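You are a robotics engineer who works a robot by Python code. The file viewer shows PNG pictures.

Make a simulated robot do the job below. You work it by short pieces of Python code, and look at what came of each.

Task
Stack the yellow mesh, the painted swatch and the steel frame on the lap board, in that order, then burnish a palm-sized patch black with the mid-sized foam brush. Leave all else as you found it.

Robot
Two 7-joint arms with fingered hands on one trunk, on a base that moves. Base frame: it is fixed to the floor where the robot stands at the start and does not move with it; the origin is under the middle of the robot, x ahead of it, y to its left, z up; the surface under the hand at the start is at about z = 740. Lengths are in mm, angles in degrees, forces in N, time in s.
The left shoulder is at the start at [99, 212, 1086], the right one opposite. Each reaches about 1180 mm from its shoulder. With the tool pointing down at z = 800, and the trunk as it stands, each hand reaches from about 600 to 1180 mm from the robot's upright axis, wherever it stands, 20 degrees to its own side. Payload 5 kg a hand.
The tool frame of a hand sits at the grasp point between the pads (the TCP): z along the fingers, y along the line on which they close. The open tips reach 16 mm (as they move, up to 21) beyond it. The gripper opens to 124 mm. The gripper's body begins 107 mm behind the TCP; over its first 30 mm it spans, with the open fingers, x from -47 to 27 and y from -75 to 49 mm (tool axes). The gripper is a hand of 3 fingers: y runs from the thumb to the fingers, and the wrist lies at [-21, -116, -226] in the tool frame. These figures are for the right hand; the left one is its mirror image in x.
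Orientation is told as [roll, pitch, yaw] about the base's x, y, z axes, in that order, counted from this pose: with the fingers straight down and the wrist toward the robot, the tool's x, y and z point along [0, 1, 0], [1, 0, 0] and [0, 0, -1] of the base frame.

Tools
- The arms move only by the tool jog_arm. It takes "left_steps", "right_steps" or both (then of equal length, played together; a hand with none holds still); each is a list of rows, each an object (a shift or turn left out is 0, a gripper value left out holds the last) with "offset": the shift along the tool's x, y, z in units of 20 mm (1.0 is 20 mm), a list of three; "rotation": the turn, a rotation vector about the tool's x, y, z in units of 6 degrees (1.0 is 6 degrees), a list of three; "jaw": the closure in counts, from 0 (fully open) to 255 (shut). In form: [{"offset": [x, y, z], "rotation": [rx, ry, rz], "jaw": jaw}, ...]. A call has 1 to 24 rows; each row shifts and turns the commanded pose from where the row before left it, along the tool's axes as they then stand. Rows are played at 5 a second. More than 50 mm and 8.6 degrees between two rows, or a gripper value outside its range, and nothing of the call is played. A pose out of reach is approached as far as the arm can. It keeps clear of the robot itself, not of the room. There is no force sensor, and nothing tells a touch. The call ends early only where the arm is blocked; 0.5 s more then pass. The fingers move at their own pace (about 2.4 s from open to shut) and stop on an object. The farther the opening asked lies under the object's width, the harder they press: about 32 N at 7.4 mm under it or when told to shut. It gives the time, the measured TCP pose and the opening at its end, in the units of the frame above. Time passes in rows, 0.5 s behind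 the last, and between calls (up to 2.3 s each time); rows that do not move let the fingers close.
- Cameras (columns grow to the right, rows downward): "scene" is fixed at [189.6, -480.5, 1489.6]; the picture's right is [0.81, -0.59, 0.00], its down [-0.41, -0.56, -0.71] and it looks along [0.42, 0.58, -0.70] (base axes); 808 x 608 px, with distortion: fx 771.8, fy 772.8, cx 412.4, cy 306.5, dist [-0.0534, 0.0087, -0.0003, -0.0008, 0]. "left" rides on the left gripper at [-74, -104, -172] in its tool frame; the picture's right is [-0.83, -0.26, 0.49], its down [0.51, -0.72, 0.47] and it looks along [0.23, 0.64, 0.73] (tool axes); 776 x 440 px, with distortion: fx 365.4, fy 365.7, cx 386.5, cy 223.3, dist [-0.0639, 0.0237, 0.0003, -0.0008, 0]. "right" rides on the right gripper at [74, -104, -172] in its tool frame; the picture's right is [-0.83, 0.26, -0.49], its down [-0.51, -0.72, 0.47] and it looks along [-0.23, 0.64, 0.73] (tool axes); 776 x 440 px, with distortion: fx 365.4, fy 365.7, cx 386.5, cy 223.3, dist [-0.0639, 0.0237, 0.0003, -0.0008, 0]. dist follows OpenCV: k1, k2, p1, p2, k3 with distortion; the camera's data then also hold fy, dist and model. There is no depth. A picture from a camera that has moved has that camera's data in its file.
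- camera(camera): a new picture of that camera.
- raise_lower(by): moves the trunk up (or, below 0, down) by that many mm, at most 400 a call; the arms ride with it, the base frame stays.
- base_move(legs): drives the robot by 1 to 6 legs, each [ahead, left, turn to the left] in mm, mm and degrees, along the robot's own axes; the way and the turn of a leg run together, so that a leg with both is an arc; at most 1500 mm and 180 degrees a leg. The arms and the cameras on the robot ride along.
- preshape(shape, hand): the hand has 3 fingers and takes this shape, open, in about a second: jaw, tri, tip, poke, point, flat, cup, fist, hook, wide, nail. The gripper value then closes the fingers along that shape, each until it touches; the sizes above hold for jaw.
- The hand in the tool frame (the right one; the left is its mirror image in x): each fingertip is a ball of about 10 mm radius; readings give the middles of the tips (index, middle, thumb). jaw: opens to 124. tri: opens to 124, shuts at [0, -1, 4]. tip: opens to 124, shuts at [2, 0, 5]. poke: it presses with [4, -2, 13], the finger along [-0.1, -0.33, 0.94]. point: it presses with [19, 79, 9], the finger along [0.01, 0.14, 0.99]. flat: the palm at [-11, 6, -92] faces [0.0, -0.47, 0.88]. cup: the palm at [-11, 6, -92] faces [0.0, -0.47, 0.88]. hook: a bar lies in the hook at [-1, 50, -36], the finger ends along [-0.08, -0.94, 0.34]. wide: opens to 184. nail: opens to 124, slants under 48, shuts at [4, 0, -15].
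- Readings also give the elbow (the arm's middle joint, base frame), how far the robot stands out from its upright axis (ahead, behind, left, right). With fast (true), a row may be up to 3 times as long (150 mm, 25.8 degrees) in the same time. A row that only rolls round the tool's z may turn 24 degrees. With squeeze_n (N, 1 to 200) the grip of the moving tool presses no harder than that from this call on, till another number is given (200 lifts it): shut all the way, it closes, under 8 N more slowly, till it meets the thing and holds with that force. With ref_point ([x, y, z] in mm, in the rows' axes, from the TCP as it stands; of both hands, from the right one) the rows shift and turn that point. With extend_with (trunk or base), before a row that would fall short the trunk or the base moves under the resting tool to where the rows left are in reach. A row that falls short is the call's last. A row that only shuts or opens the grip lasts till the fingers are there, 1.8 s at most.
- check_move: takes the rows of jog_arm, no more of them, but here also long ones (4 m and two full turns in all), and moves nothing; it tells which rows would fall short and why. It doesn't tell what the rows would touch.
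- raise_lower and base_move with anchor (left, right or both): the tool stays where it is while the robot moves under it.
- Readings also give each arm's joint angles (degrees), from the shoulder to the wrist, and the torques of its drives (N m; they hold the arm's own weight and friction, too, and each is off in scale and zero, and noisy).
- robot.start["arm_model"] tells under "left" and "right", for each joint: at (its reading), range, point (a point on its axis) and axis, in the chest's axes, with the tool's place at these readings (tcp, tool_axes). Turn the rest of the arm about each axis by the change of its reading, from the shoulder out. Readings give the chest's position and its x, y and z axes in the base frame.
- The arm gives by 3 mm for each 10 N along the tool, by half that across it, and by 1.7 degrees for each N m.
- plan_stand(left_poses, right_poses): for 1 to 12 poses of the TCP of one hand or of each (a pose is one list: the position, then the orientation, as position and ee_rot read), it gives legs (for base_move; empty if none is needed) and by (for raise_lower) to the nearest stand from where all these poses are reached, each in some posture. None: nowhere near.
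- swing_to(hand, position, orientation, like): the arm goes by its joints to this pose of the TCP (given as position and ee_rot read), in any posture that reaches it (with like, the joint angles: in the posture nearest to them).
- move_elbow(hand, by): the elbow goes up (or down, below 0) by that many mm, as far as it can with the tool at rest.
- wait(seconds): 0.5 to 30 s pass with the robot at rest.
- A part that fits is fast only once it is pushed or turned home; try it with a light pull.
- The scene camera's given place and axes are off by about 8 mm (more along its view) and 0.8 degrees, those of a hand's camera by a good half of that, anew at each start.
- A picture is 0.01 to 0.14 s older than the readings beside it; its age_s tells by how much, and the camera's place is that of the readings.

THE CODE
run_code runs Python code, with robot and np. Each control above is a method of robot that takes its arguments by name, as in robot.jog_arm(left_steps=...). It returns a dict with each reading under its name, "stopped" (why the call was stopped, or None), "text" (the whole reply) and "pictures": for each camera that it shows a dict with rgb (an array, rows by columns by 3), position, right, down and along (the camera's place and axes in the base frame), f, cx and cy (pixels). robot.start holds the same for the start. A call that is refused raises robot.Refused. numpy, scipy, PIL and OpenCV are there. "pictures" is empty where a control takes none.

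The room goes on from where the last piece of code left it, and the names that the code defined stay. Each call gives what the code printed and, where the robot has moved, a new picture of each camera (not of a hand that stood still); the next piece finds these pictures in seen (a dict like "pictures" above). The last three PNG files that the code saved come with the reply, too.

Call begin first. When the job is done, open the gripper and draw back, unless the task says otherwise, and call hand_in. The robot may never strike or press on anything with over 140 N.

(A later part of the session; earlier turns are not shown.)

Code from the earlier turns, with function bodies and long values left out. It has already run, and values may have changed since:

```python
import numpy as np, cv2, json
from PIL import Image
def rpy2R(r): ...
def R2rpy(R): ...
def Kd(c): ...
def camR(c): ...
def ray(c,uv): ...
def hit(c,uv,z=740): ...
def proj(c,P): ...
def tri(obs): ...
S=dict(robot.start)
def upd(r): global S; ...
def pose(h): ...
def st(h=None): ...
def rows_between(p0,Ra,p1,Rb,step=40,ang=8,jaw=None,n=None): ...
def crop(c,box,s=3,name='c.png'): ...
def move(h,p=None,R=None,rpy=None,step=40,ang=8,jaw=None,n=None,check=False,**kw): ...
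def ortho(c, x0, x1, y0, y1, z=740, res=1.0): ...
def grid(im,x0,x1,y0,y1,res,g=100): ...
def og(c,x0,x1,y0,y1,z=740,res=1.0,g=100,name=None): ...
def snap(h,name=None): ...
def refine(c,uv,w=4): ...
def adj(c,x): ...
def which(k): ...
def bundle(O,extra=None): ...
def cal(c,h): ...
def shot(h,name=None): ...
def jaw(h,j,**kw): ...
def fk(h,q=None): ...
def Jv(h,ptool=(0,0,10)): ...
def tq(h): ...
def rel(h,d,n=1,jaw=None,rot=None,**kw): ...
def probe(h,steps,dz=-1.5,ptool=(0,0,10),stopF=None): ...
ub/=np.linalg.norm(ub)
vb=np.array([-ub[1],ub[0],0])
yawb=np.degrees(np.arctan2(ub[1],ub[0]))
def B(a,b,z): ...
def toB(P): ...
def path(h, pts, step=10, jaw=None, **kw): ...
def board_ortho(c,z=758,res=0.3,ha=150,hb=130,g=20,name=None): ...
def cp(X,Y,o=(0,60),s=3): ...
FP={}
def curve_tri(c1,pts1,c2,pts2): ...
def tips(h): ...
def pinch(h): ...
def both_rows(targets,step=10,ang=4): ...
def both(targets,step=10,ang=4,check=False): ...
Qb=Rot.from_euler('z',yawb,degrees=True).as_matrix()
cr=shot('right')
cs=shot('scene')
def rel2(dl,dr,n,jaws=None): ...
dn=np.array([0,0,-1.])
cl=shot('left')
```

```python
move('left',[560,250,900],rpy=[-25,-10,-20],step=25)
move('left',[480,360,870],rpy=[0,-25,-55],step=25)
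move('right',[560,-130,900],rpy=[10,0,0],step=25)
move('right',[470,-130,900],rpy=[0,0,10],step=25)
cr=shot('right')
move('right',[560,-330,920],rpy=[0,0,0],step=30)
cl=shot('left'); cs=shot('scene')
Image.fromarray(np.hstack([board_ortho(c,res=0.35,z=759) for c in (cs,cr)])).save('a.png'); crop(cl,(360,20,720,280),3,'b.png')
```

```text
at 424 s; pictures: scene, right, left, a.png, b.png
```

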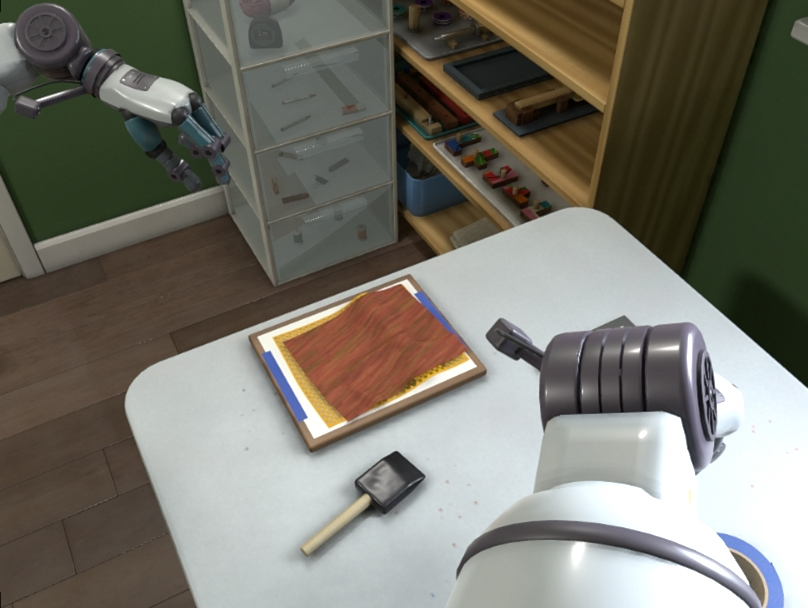

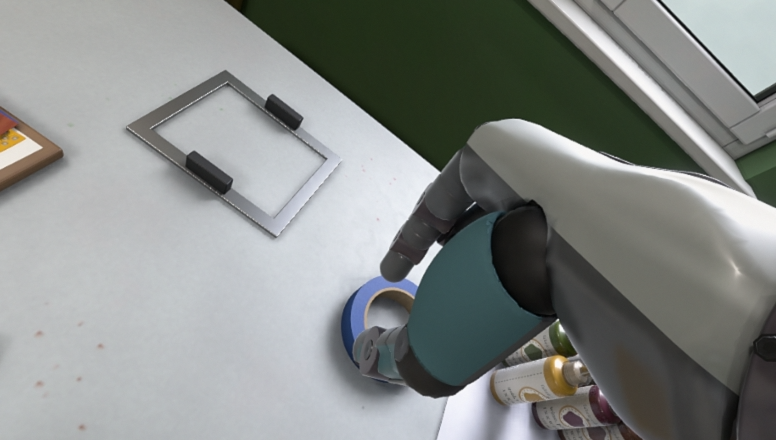

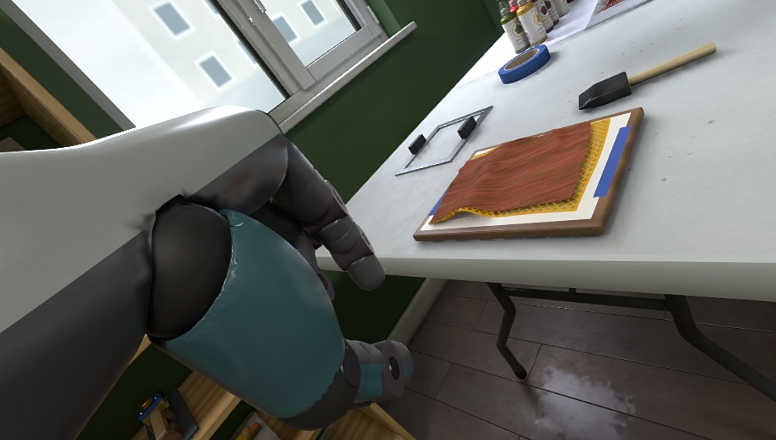

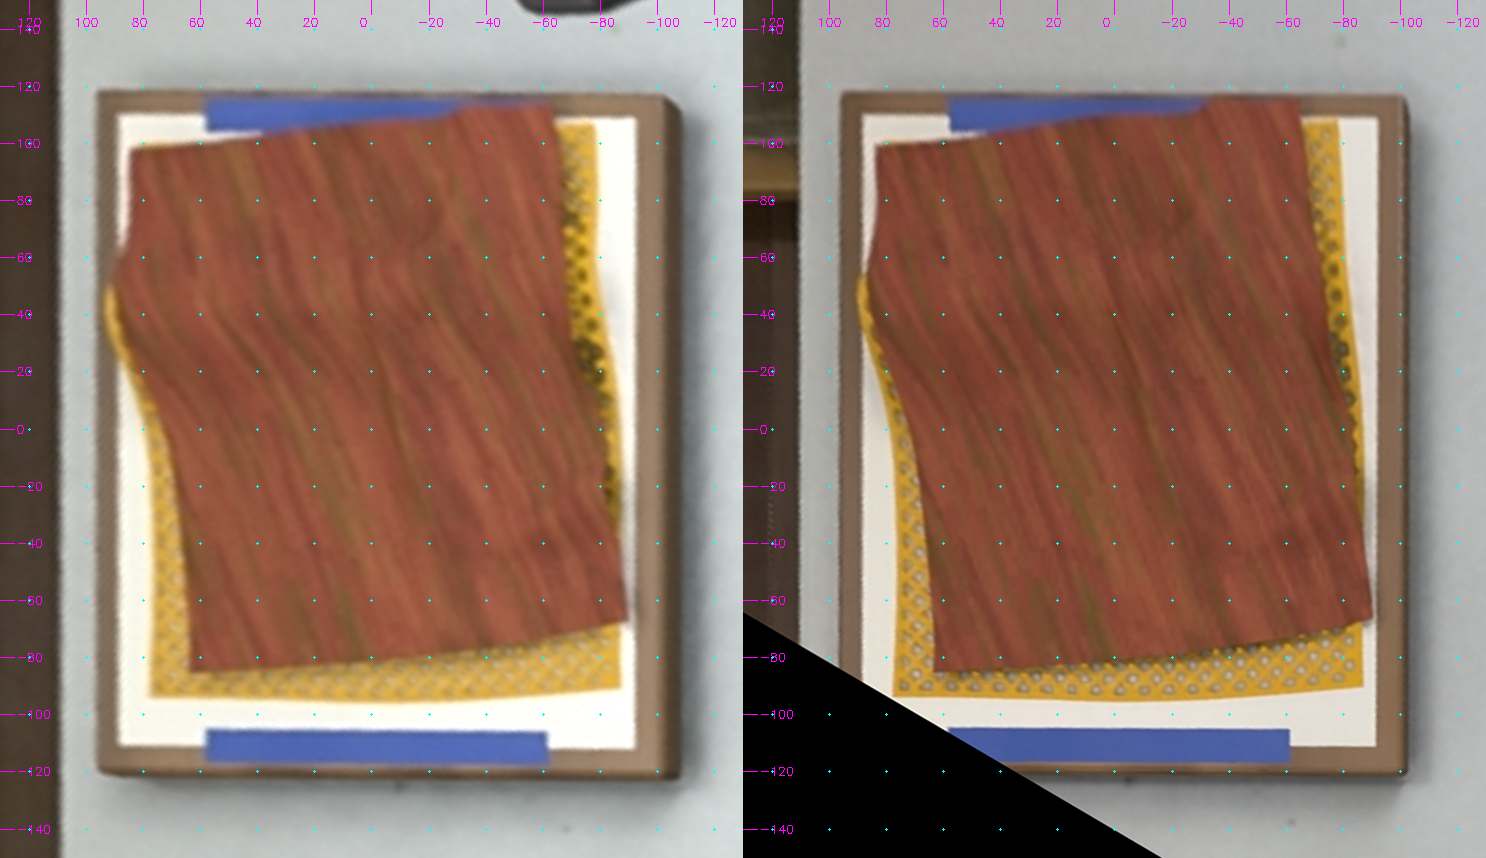

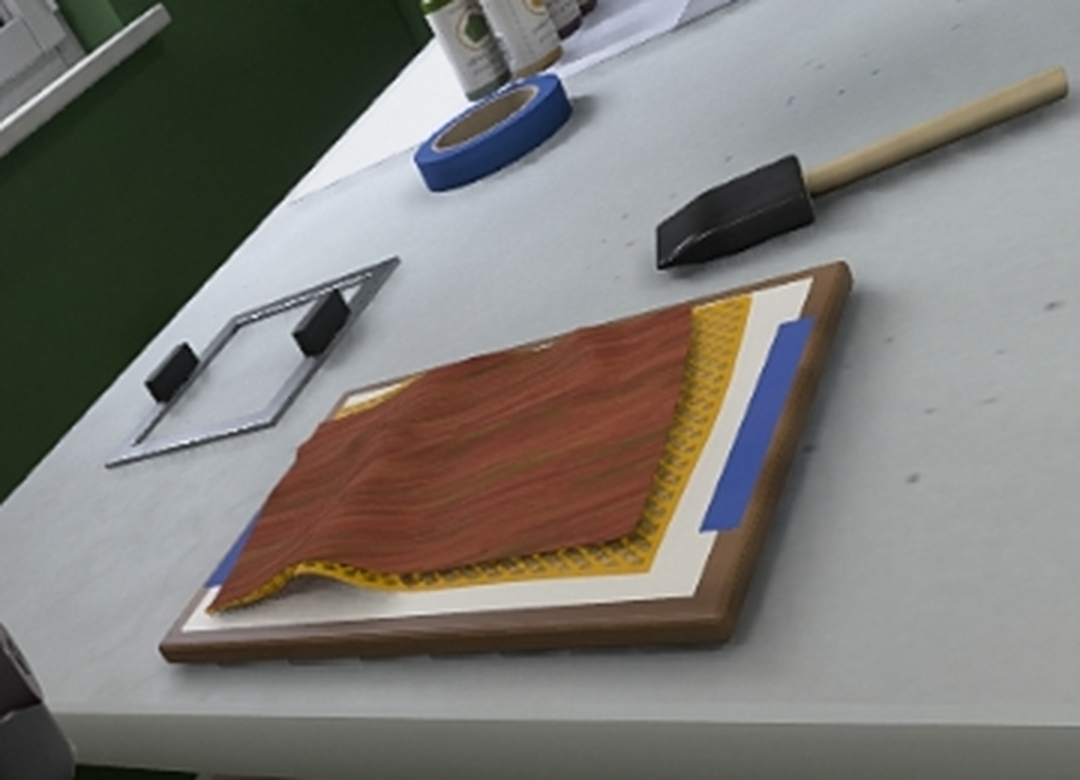

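```python
upd(robot.preshape(shape='jaw',hand='right'))
move('right',B(-15,-5,860),rpy=[0,-0.5,yawb+6],step=30,jaw=125)
move('right',B(-15,-5,790),rpy=[0,-0.5,yawb+6],step=12)
move('right',B(-15,-5,778),rpy=[0,-0.5,yawb+6],step=4); print(toB(pose('right')[0]),S['right_width'])
probe('right',10,dz=-1,stopF=2.5)
cl0=shot('left'); crop(cl0,(360,20,720,280),3,'a.png')
```

```text
[-16.6  -4.2 778.1] 63.7
cmd 777.1 [512.3, 61.3, 777.6] [0.1, -0.5, -1.8] Fz -0.0 [-1.66 -0.08  0.3   0.64 -0.19 -0.1  -0.02] tipz [5.6, 4.6, 3.7] 63.7
cmd 776.1 [512.1, 60.5, 776.1] [0.1, -0.5, -1.8] Fz 0.4 [-1.34 -0.95 -0.45 -0.27 -0.05  0.08  0.03] tipz [5.6, 4.6, 3.7] 63.7
cmd 775.1 [512.0, 60.5, 776.2] [0.1, -0.5, -1.8] Fz -0.4 [-1.11 -0.42  0.36  0.85 -0.17 -0.07  0.09] tipz [5.6, 4.6, 3.7] 63.7
cmd 774.1 [512.2, 60.3, 773.1] [0.1, -0.5, -1.8] Fz -0.4 [-1.4  -0.38 -0.24  0.8  -0.24  0.1  -0.02] tipz [5.6, 4.6, 3.7] 63.7
cmd 773.1 [512.0, 60.3, 773.0] [0.1, -0.5, -1.8] Fz 0.1 [-1.84 -0.47  0.2   0.14 -0.15  0.04 -0.04] tipz [5.6, 4.6, 3.7] 63.7
cmd 772.1 [511.6, 61.9, 772.8] [0.1, -0.5, -1.8] Fz 1.8 [-3.22 -1.67 -0.63  0.58  0.09  0.1   0.01] tipz [5.6, 4.6, 4.2] 63.1
cmd 771.1 [511.6, 61.9, 772.7] [0.1, -0.4, -1.7] Fz 4.4 [-4.39 -1.69 -1.68  1.58  0.47 -0.05 -0.02] tipz [5.6, 4.8, 4.2] 62.8
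at 435 s; pictures: scene, right, a.png
```

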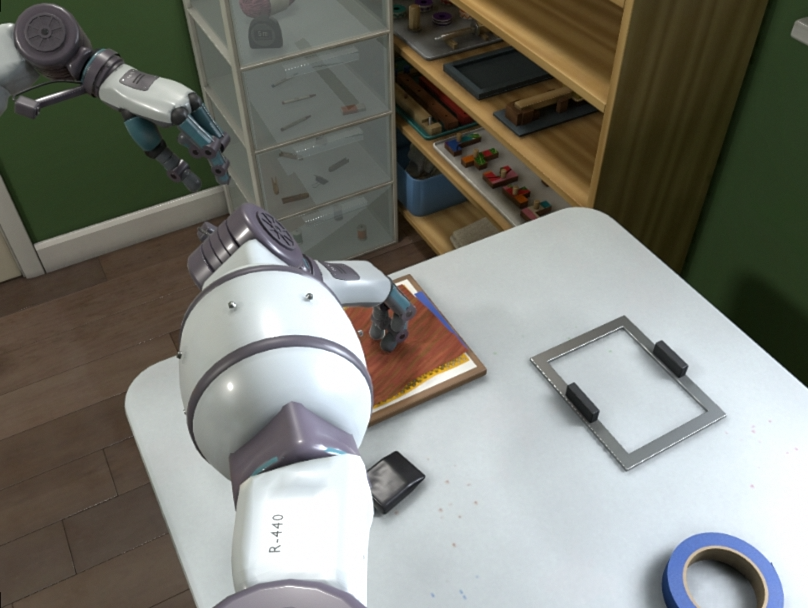

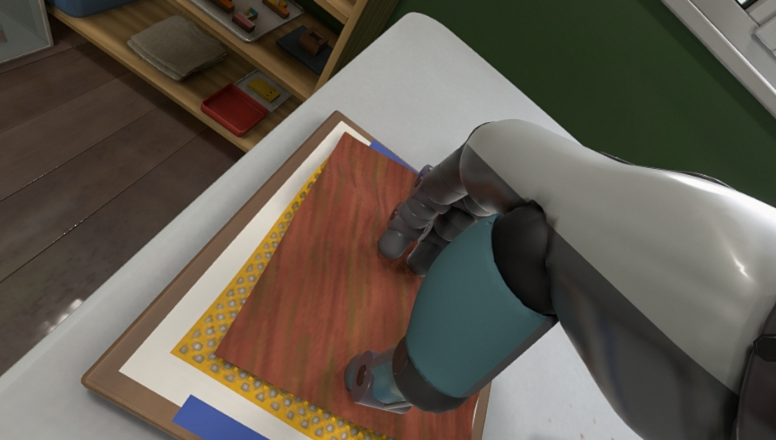

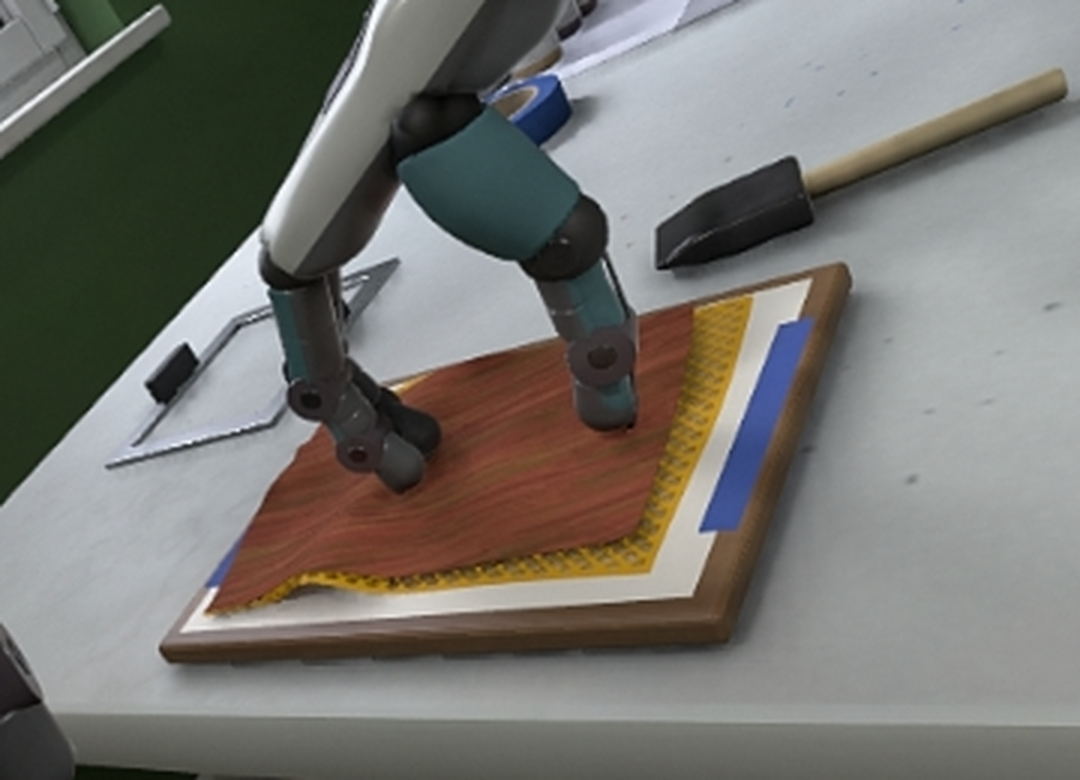

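```python
rel('right',[0,0,0.5])
rel('right',-4.5*ub+1.4*vb,n=4,rot=[0,0,-2.7]); print(toB(pose('right')[0]),S['right_ee_rot'])
cl=shot('left'); crop(cl,(360,20,720,280),3,'a.png')
```

```text
[-21.1  -3.4 771.5] [0.1, -0.5, -4.3]
at 437 s; pictures: scene, right, a.png
```

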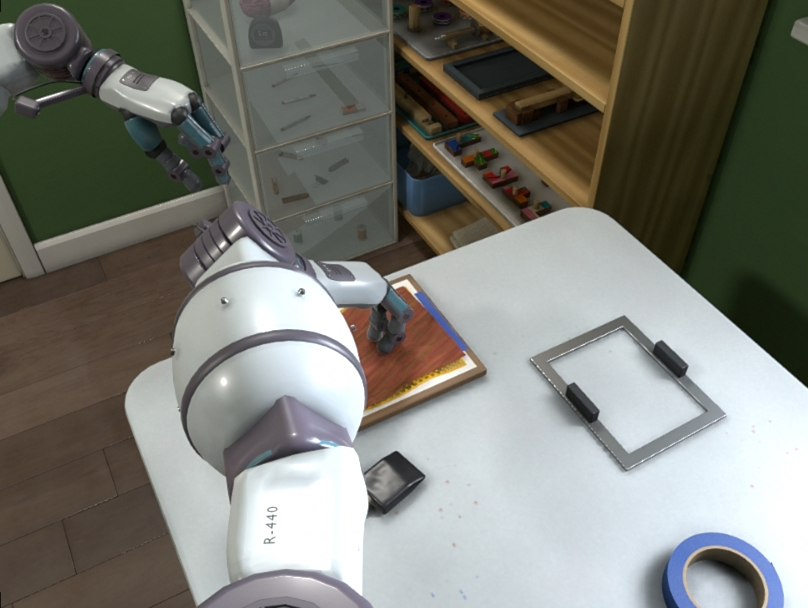

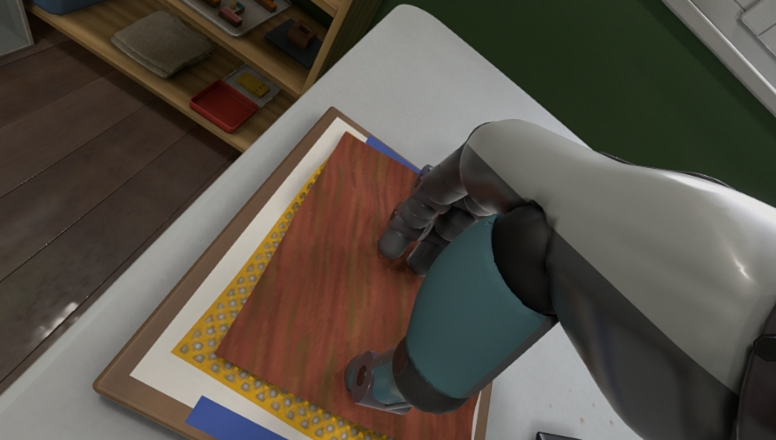

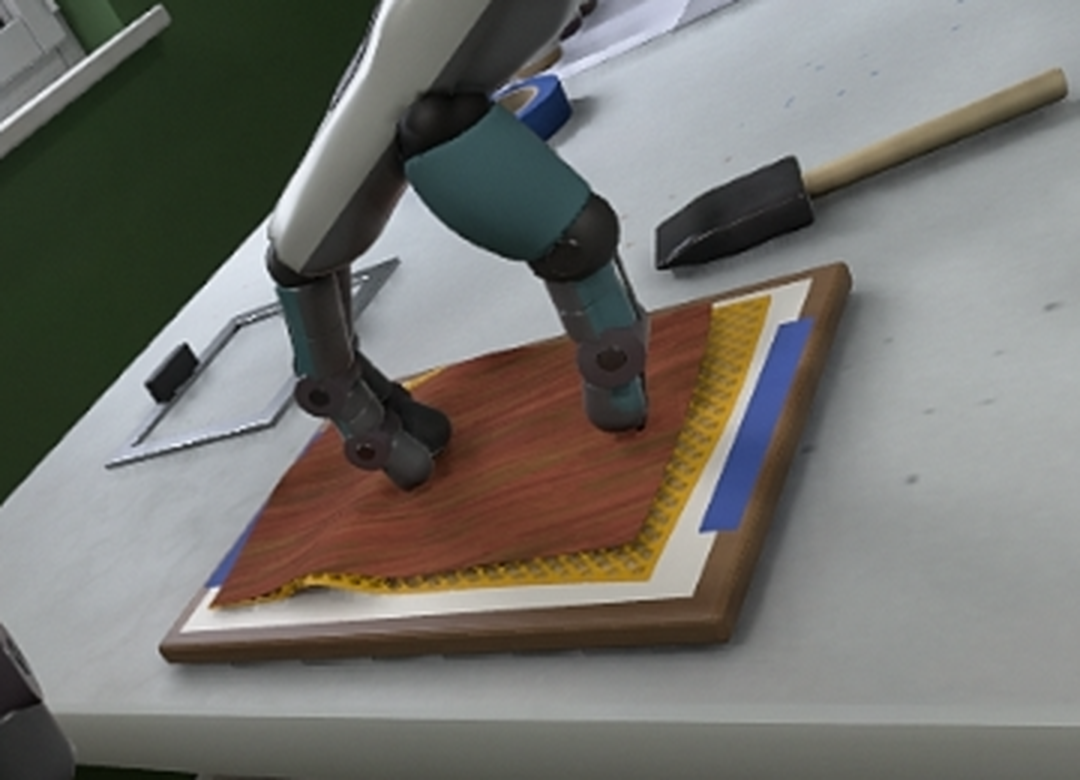

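```python
rel('right',[0,0,30],n=5); rel('right',[0,0,80],n=4)
move('right',[470,-130,900],rpy=[0,0,10],step=30)
cr=shot('right','D0'); 
print(S['robot x, y, heading'])
upd(robot.base_move(legs=[[110,0,0]])); print(S['robot x, y, heading']); st()
move('right',[470,-130,900],rpy=[0,0,10],step=30)
cr2=shot('right','D1')
Image.fromarray(np.hstack([board_ortho(c,res=0.35,z=758) for c in (cr,cr2)])).save('a.png')
upd(robot.preshape(shape='wide',hand='right'))
for j in [0,25,45,65]:
    jaw('right',j); upd(robot.wait(seconds=0.5)); print(j,S['right_width'],S['right_fingertips'])
jaw('right',45)
move('right',[560,60,900],rpy=[0,0,0],step=30)
cl=shot('left'); crop(cl,(300,0,776,300),3,'b.png')
```

```text
[-354.0, -24.7, -0.2]
[-238.3, -24.8, -0.6]
left [591.7, 356.6, 871.7] [0.3, -25.1, -55.1] w 31.3 tip q [89.1, 64.7, -46.2, 85.2, 120.3, -53.4, -54.1] elb [57.4, 606.6, 973.9]
right [581.1, -131.0, 899.6] [0.1, -0.1, 9.7] w 63.5 jaw q [130.4, 43.1, -91.7, 104.8, 63.0, -68.4, 57.5] elb [226.9, -541.9, 1119.2]
0 183.7 [[9.2, 100.9, -20.2], [-15.9, 101.9, -18.6], [-0.6, -101.8, -20.4]]
25 166.9 [[9.3, 92.4, -10.8], [-15.2, 92.0, -8.9], [0.4, -93.6, -10.0]]
45 151.3 [[7.5, 84.8, -5.0], [-15.3, 86.0, -4.2], [0.5, -86.1, -6.4]]
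65 135.7 [[8.0, 78.0, 0.1], [-14.9, 78.8, 1.1], [-0.2, -78.9, -1.6]]
at 454 s; pictures: scene, right, left, a.png, b.png
```

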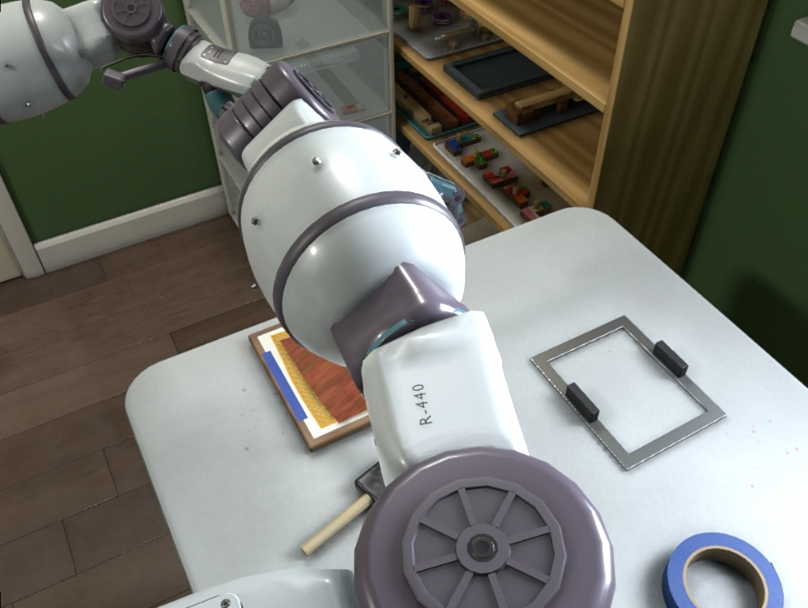

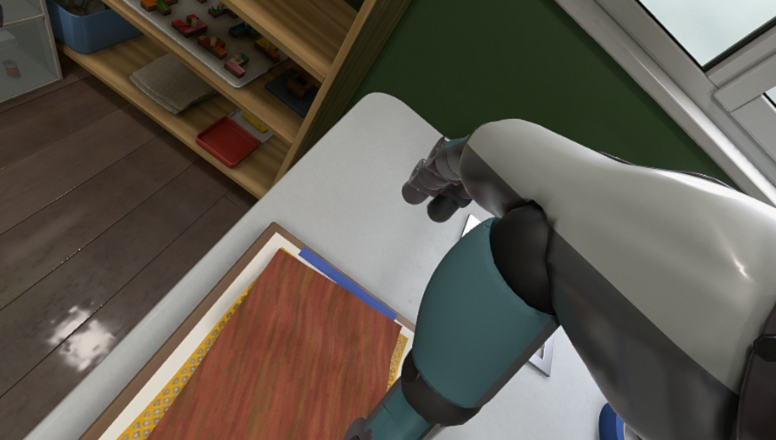

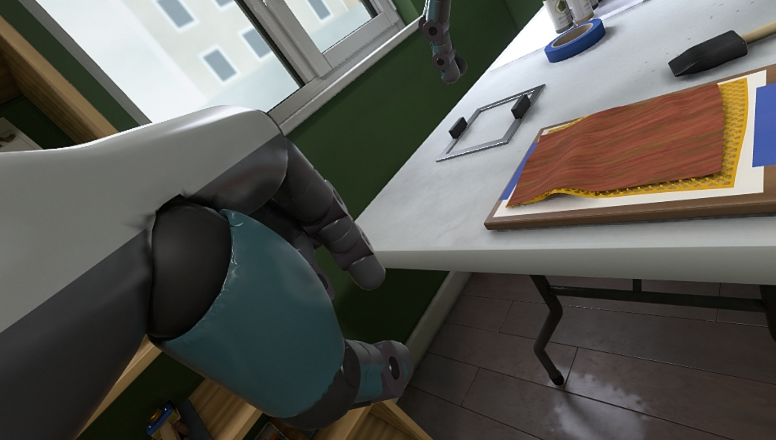

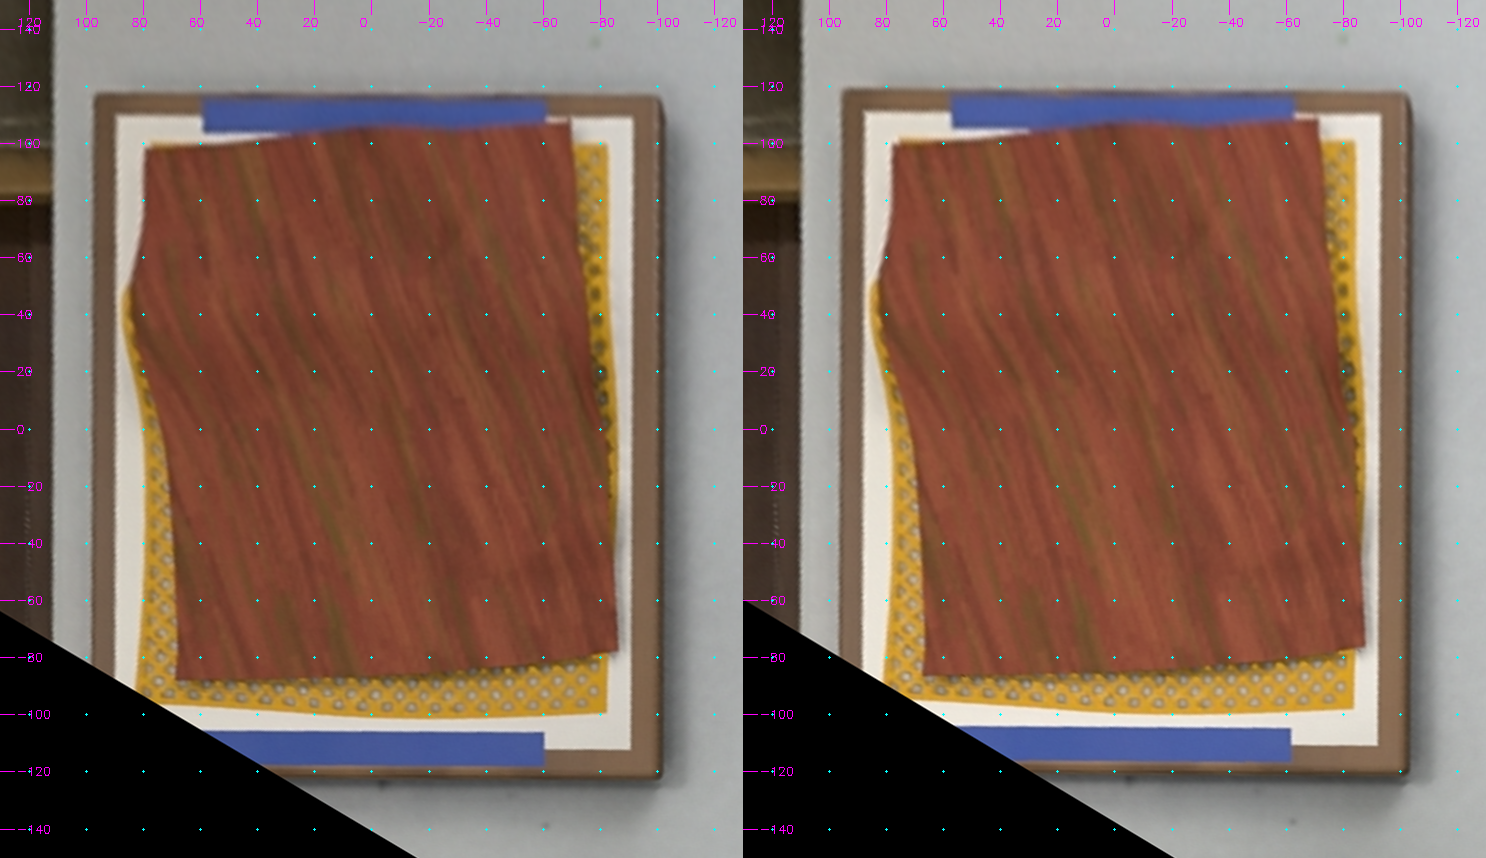

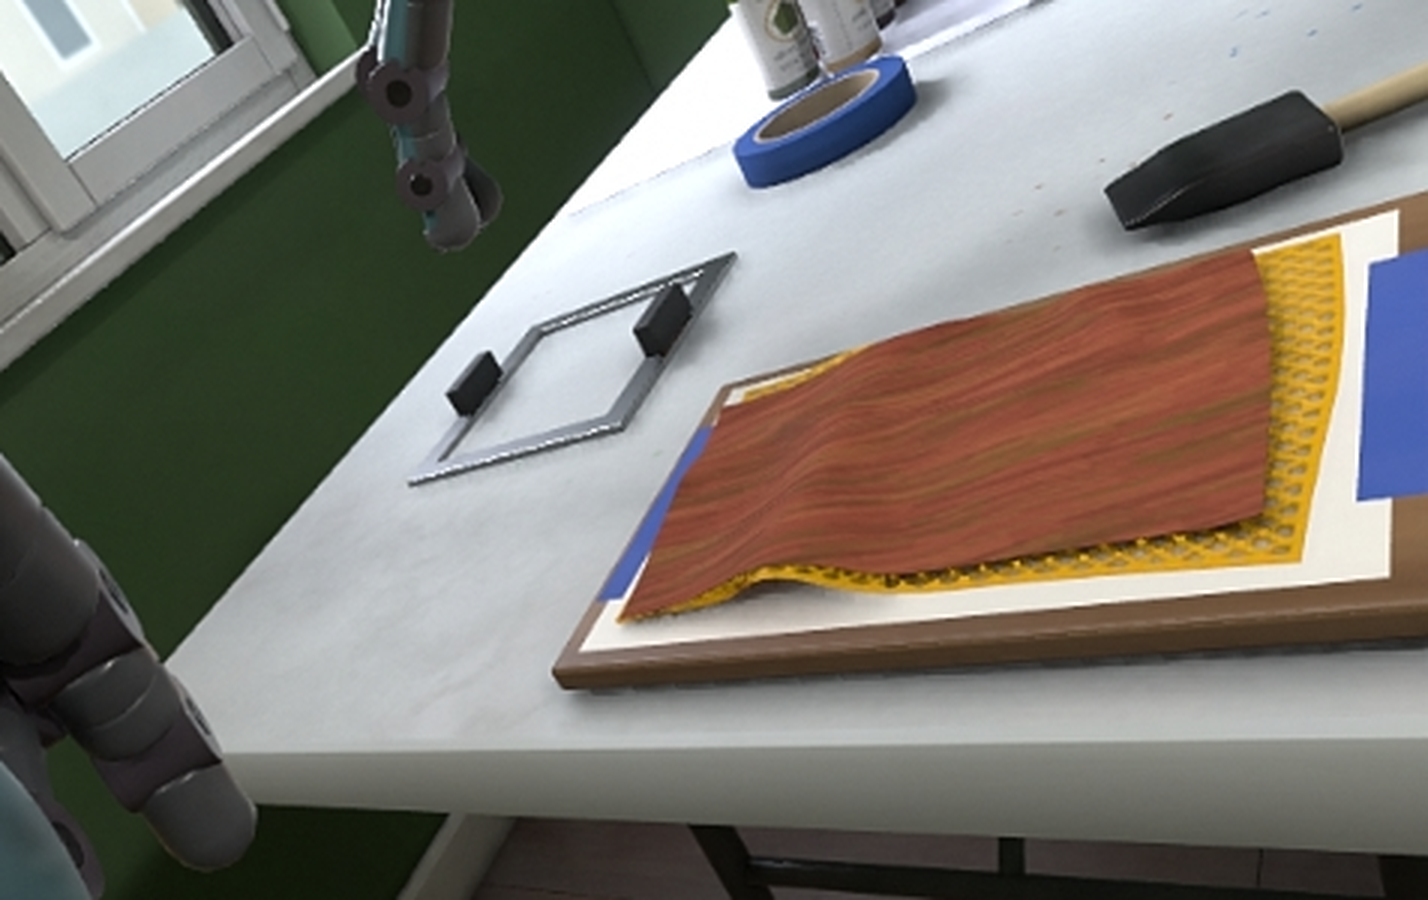

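```python
move('right',[740,-240,880],rpy=[0,0,-7.6],step=30,jaw=15)
cr=shot('right','D2'); crop(cr,(100,100,500,440),3,'a.png')
print(move('left',[720,130,860],rpy=[0,-30,-70],check=True))
move('left',[680,250,890],rpy=[0,-27,-62],step=25); move('left',[720,130,860],rpy=[0,-30,-70],step=25); st()
cl=shot('left'); crop(cl,(376,0,776,300),3,'b.png')
for k in ['o_nl','o_fl','o_fr','o_nr','h1_fl','h2_fl']: print(k,proj(cr,FP[k]))
```

```text
every row is in reach
left fingertips at the last pose, as now bent (base frame): [[728.0, 106.0, 869.0], [721.0, 164.0, 908.0], [713.0, 151.0, 843.0]]
left [717.4, 132.0, 859.2] [0.2, -29.8, -70.2] w 31.3 tip q [100.6, 35.7, -49.9, 62.8, 116.2, -61.7, -62.7] elb [236.6, 441.0, 935.6]
right [737.9, -240.2, 880.5] [0.1, 0.0, -7.5] w 172.6 wide q [128.4, 37.2, -91.3, 77.3, 62.9, -66.1, 53.5] elb [258.2, -500.9, 1099.4]
o_nl [[ 47.6 340.7]]
o_fl [[189.8 185. ]]
o_fr [[363.8 283.9]]
o_nr [[300.3 448.2]]
h1_fl [[164.2 363. ]]
h2_fl [[262.3 216.5]]
at 461 s; pictures: scene, right, left, a.png, b.png
```

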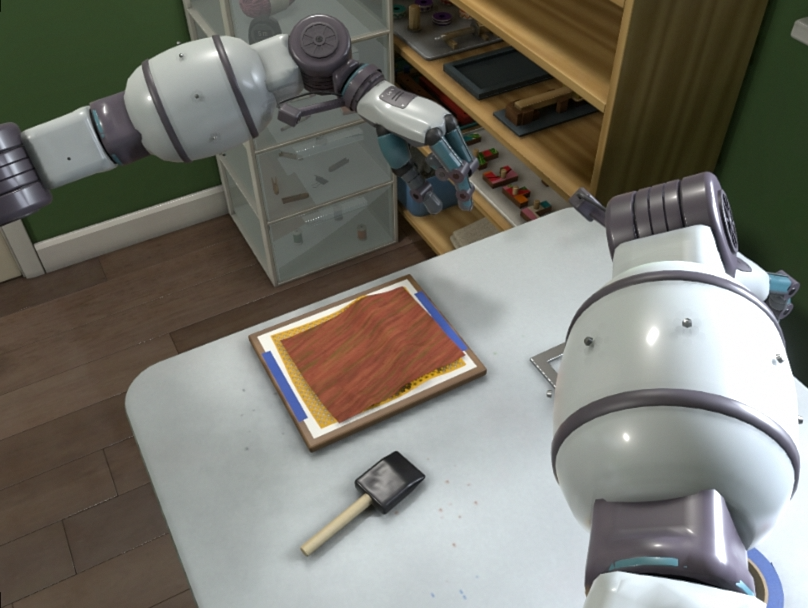

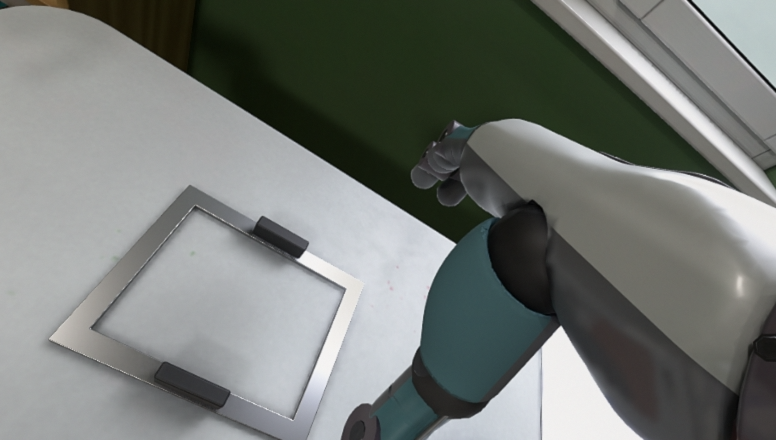

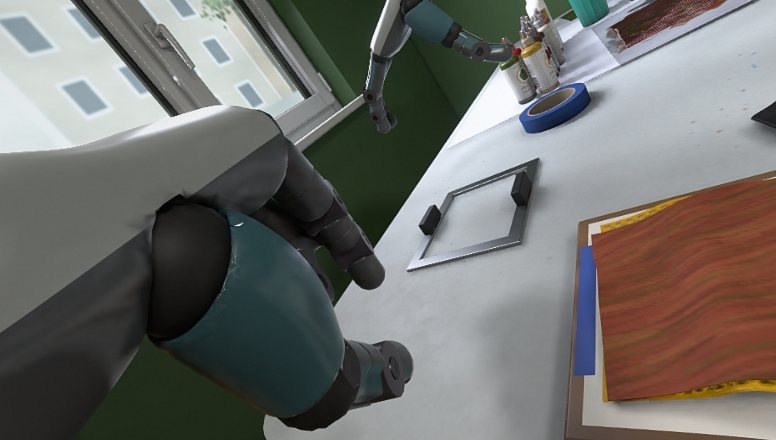

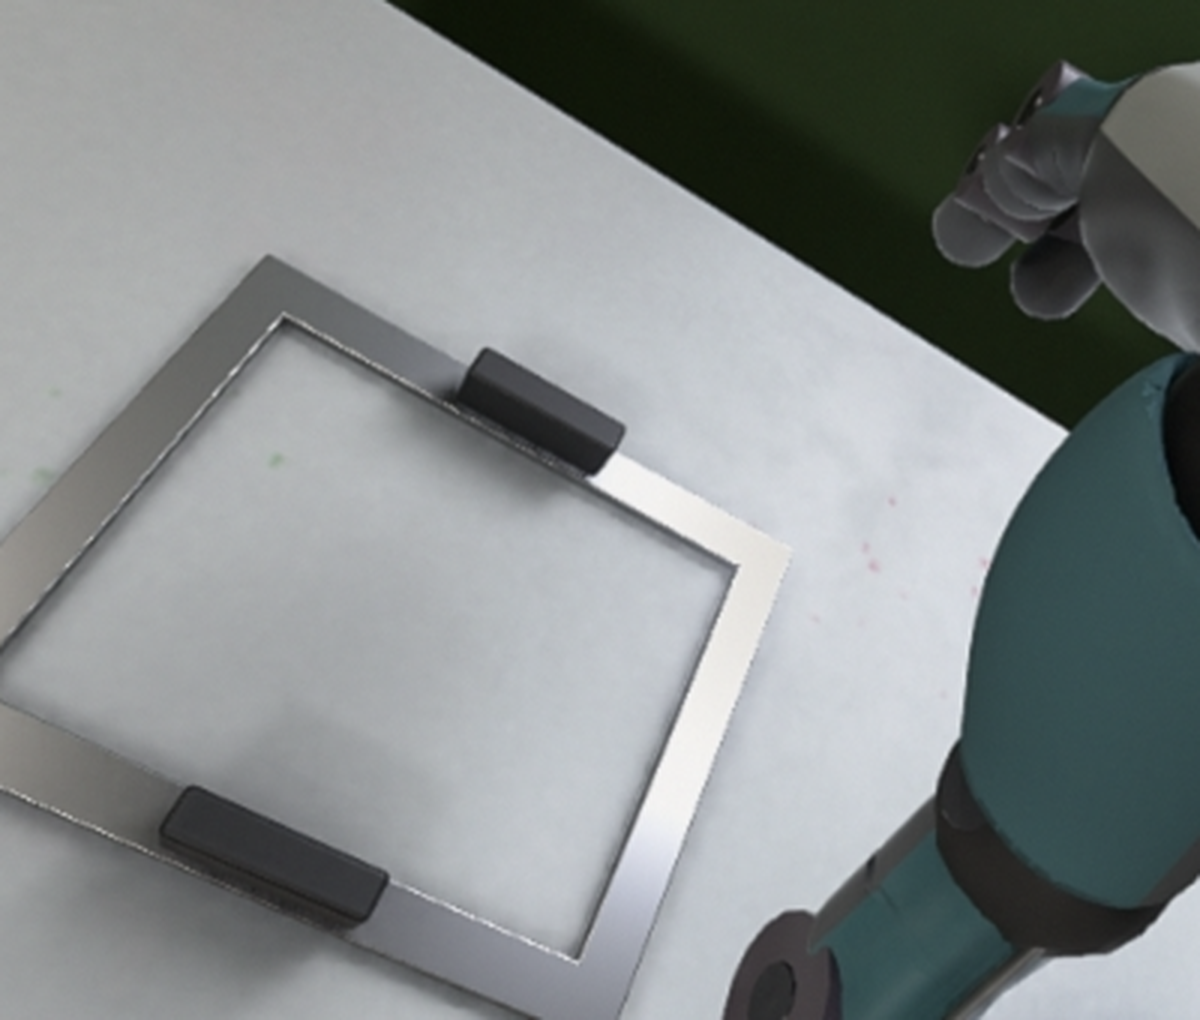

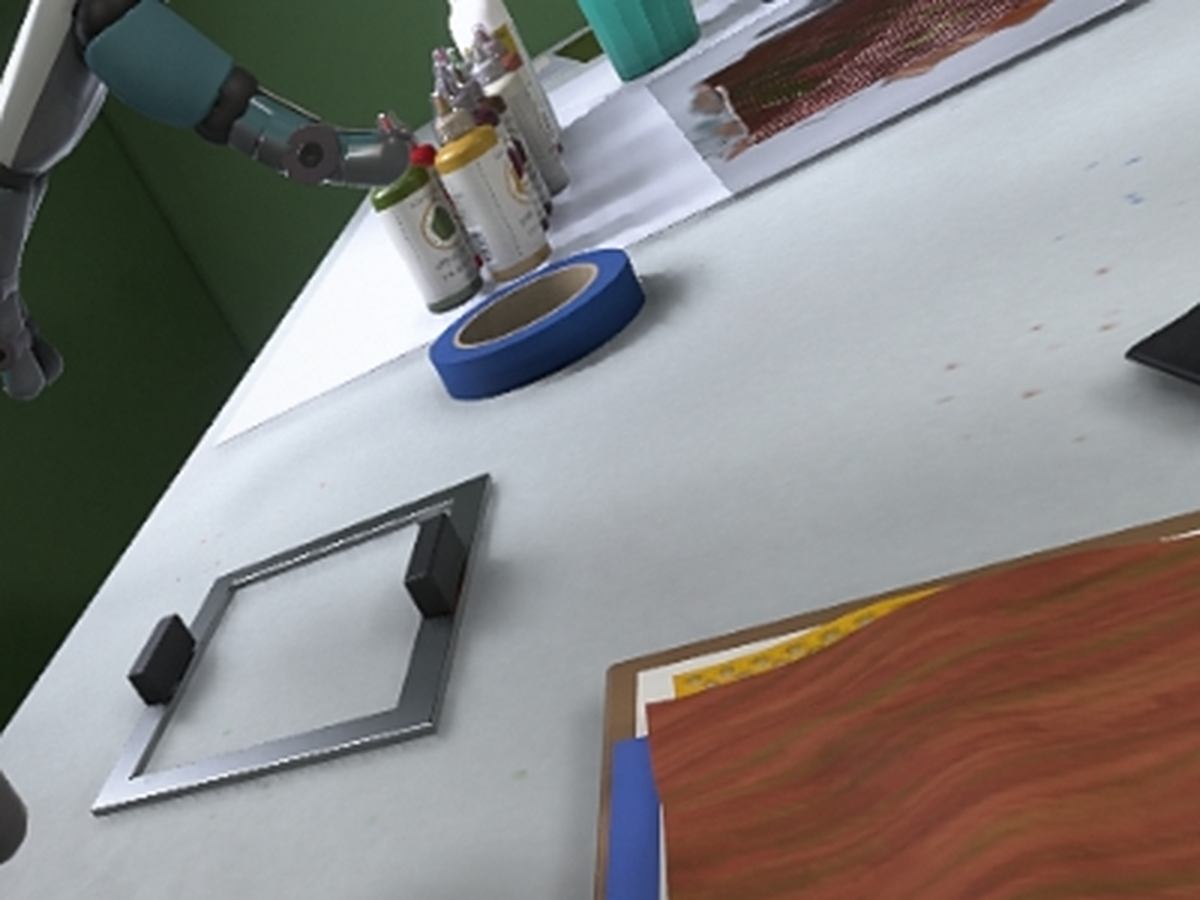

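```python
H=hit(cr,[cp(*p,(100,100)) for p in [(486,348),(627,424),(612,445),(468,368)]],766); print(H,H.mean(0))
Fo=hit(cr,[(49,339.5),cp(269,254,(100,100)),cp(793,547,(100,100))],746.3); print(Fo,np.degrees(np.arctan2(*(Fo[1]-Fo[0])[[1,0]])),np.degrees(np.arctan2(*(Fo[1]-Fo[2])[[1,0]]))-90)
HC=H.mean(0); yawf=-7.8
upd(robot.preshape(shape='tri',hand='right')); jaw('right',175)
print(move('right',[HC[0],HC[1],760],rpy=[0,0,yawf],check=True))
move('right',[HC[0],HC[1],830],rpy=[0,0,yawf],step=25)
move('right',[HC[0],HC[1],785],rpy=[0,0,yawf],step=10); st('right'); print(tips('right'))
cl=shot('left'); crop(cl,(376,100,576,280),5,'b.png'); c=shot('right'); crop(c,(220,170,480,430),4,'a.png')
```

```text
[[ 833.4 -157.4  766. ]
 [ 828.5 -205.5  766. ]
 [ 819.4 -203.2  766. ]
 [ 824.4 -155.1  766. ]] [ 826.4 -180.3  766. ]
[[ 691.5  -67.9  746.3]
 [ 845.7  -87.5  746.3]
 [ 821.8 -276.3  746.3]] -7.221288930875005 -7.222831164439285
every row is in reach
right fingertips at the last pose, as now bent (base frame): [[858.0, -170.0, 757.0], [856.0, -194.0, 757.0], [798.0, -174.0, 758.0]]
right [828.3, -180.4, 785.4] [-0.1, -0.4, -8.1] w 39.9 tri q [121.8, 21.3, -91.8, 52.8, 61.5, -57.4, 48.5] elb [315.6, -385.3, 1047.0]
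[[ 858.9 -173.   780.4]
 [ 856.1 -196.8  780.7]
 [ 797.1 -175.7  781.1]]
at 467 s; pictures: scene, right, b.png, a.png
```

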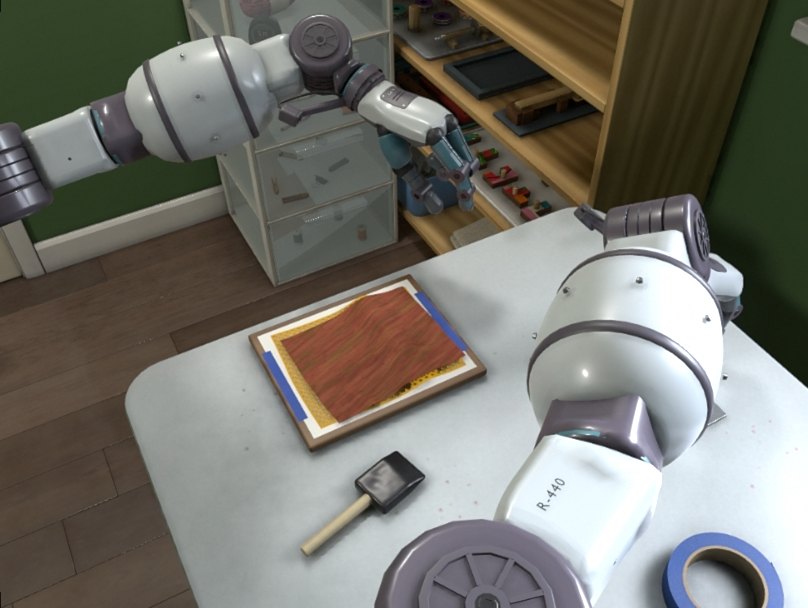

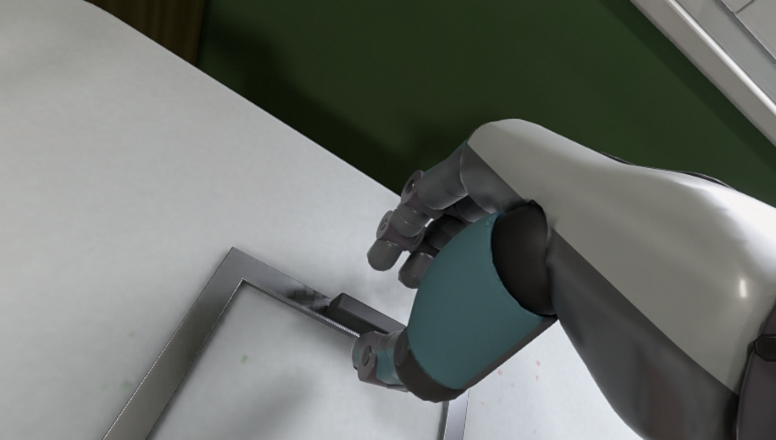

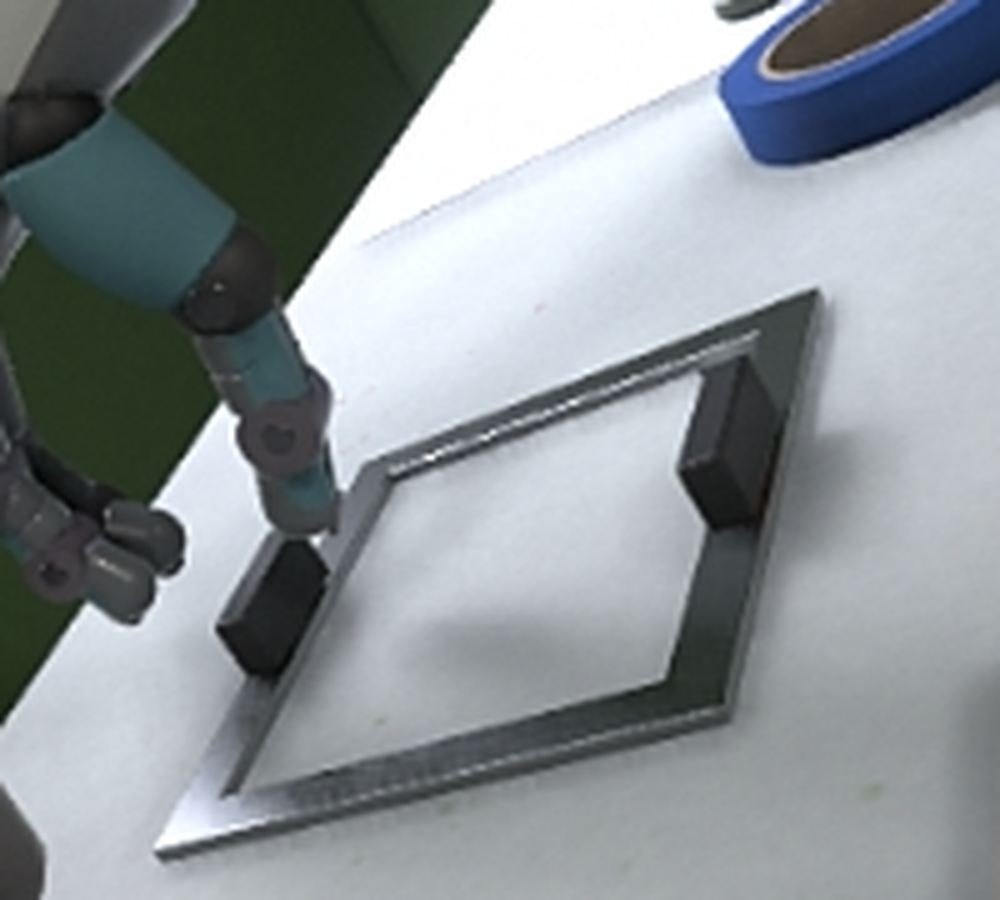

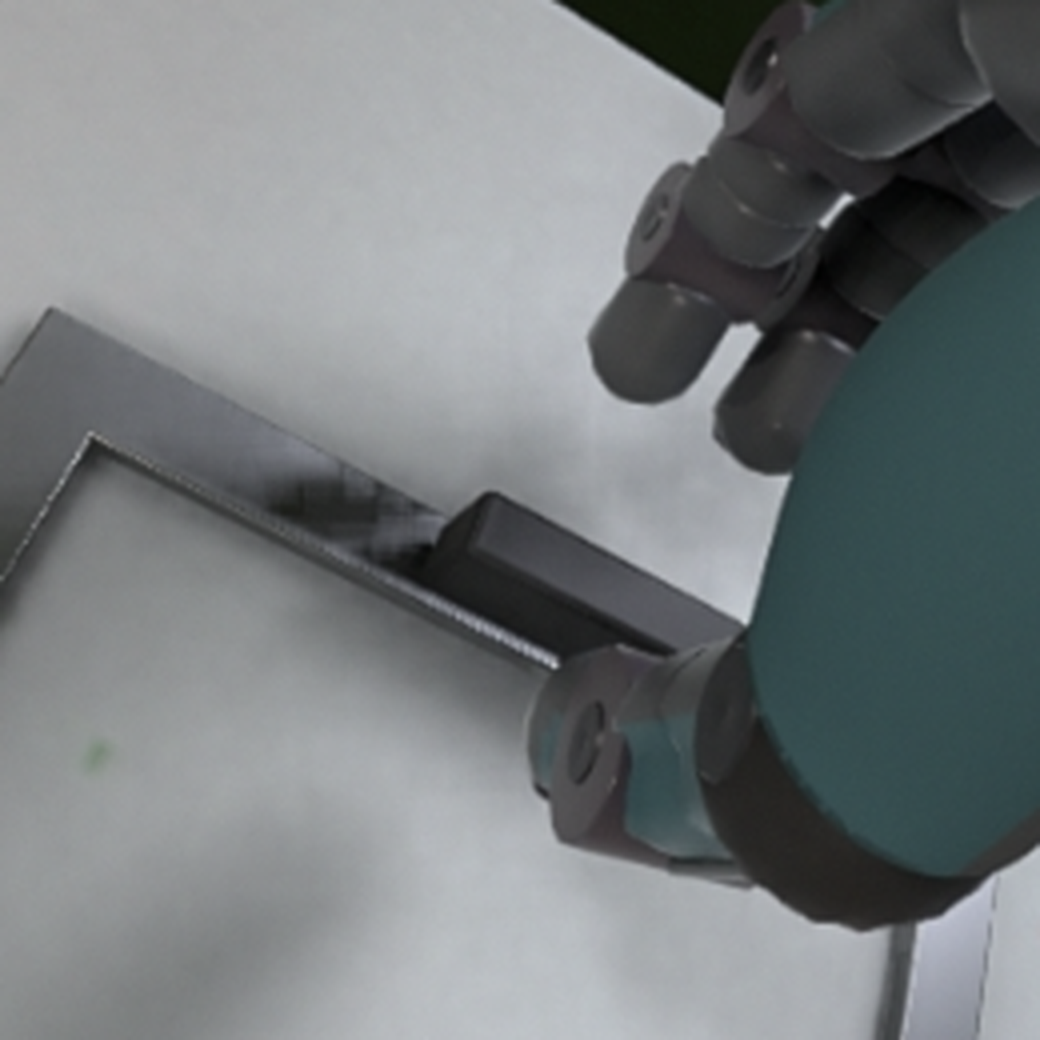

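```python
yawf=-7.3
print(move('right',[HC[0]+0.5,HC[1],762],rpy=[0,10,yawf],check=True))
move('right',[HC[0]+0.5,HC[1],785],rpy=[0,10,yawf],ang=4,jaw=200); upd(robot.wait(seconds=0.5))
move('right',[HC[0]+0.5,HC[1],762.5],rpy=[0,10,yawf],step=4); st('right'); print(tips('right'))
r=upd(robot.jog_arm(right_steps=[{'jaw':j} for j in (212,222,232,242,255)],squeeze_n=200)); jaw('right',255); st('right'); print(tips('right'),S['right_fingertips'])
cl=shot('left'); crop(cl,(376,100,576,280),5,'b.png'); c=shot('right'); crop(c,(220,170,480,430),4,'a.png')
```

```text
every row is in reach
right fingertips at the last pose, as now bent (base frame): [[857.0, -172.0, 752.0], [853.0, -196.0, 752.0], [797.0, -177.0, 763.0]]
right [826.5, -181.2, 763.4] [0.1, 9.8, -7.1] w 24.3 tri q [120.2, 14.6, -87.6, 37.4, 71.1, -62.7, 33.7] elb [327.6, -326.2, 1040.0]
[[ 849.2 -171.7  754.6]
 [ 846.9 -195.6  754.2]
 [ 802.9 -178.1  763.8]]
right [827.0, -181.2, 763.3] [0.0, 9.7, -7.2] w 12.7 tri q [120.2, 14.7, -87.6, 37.5, 71.0, -62.5, 33.9] elb [327.6, -326.2, 1040.0]
[[ 842.1 -170.7  756.9]
 [ 839.5 -196.4  758.1]
 [ 815.5 -178.6  763.8]] [[12.3, 14.5, 4.0], [-13.5, 15.0, 2.7], [1.1, -11.6, 1.5]]
at 473 s; pictures: scene, right, b.png, a.png
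```

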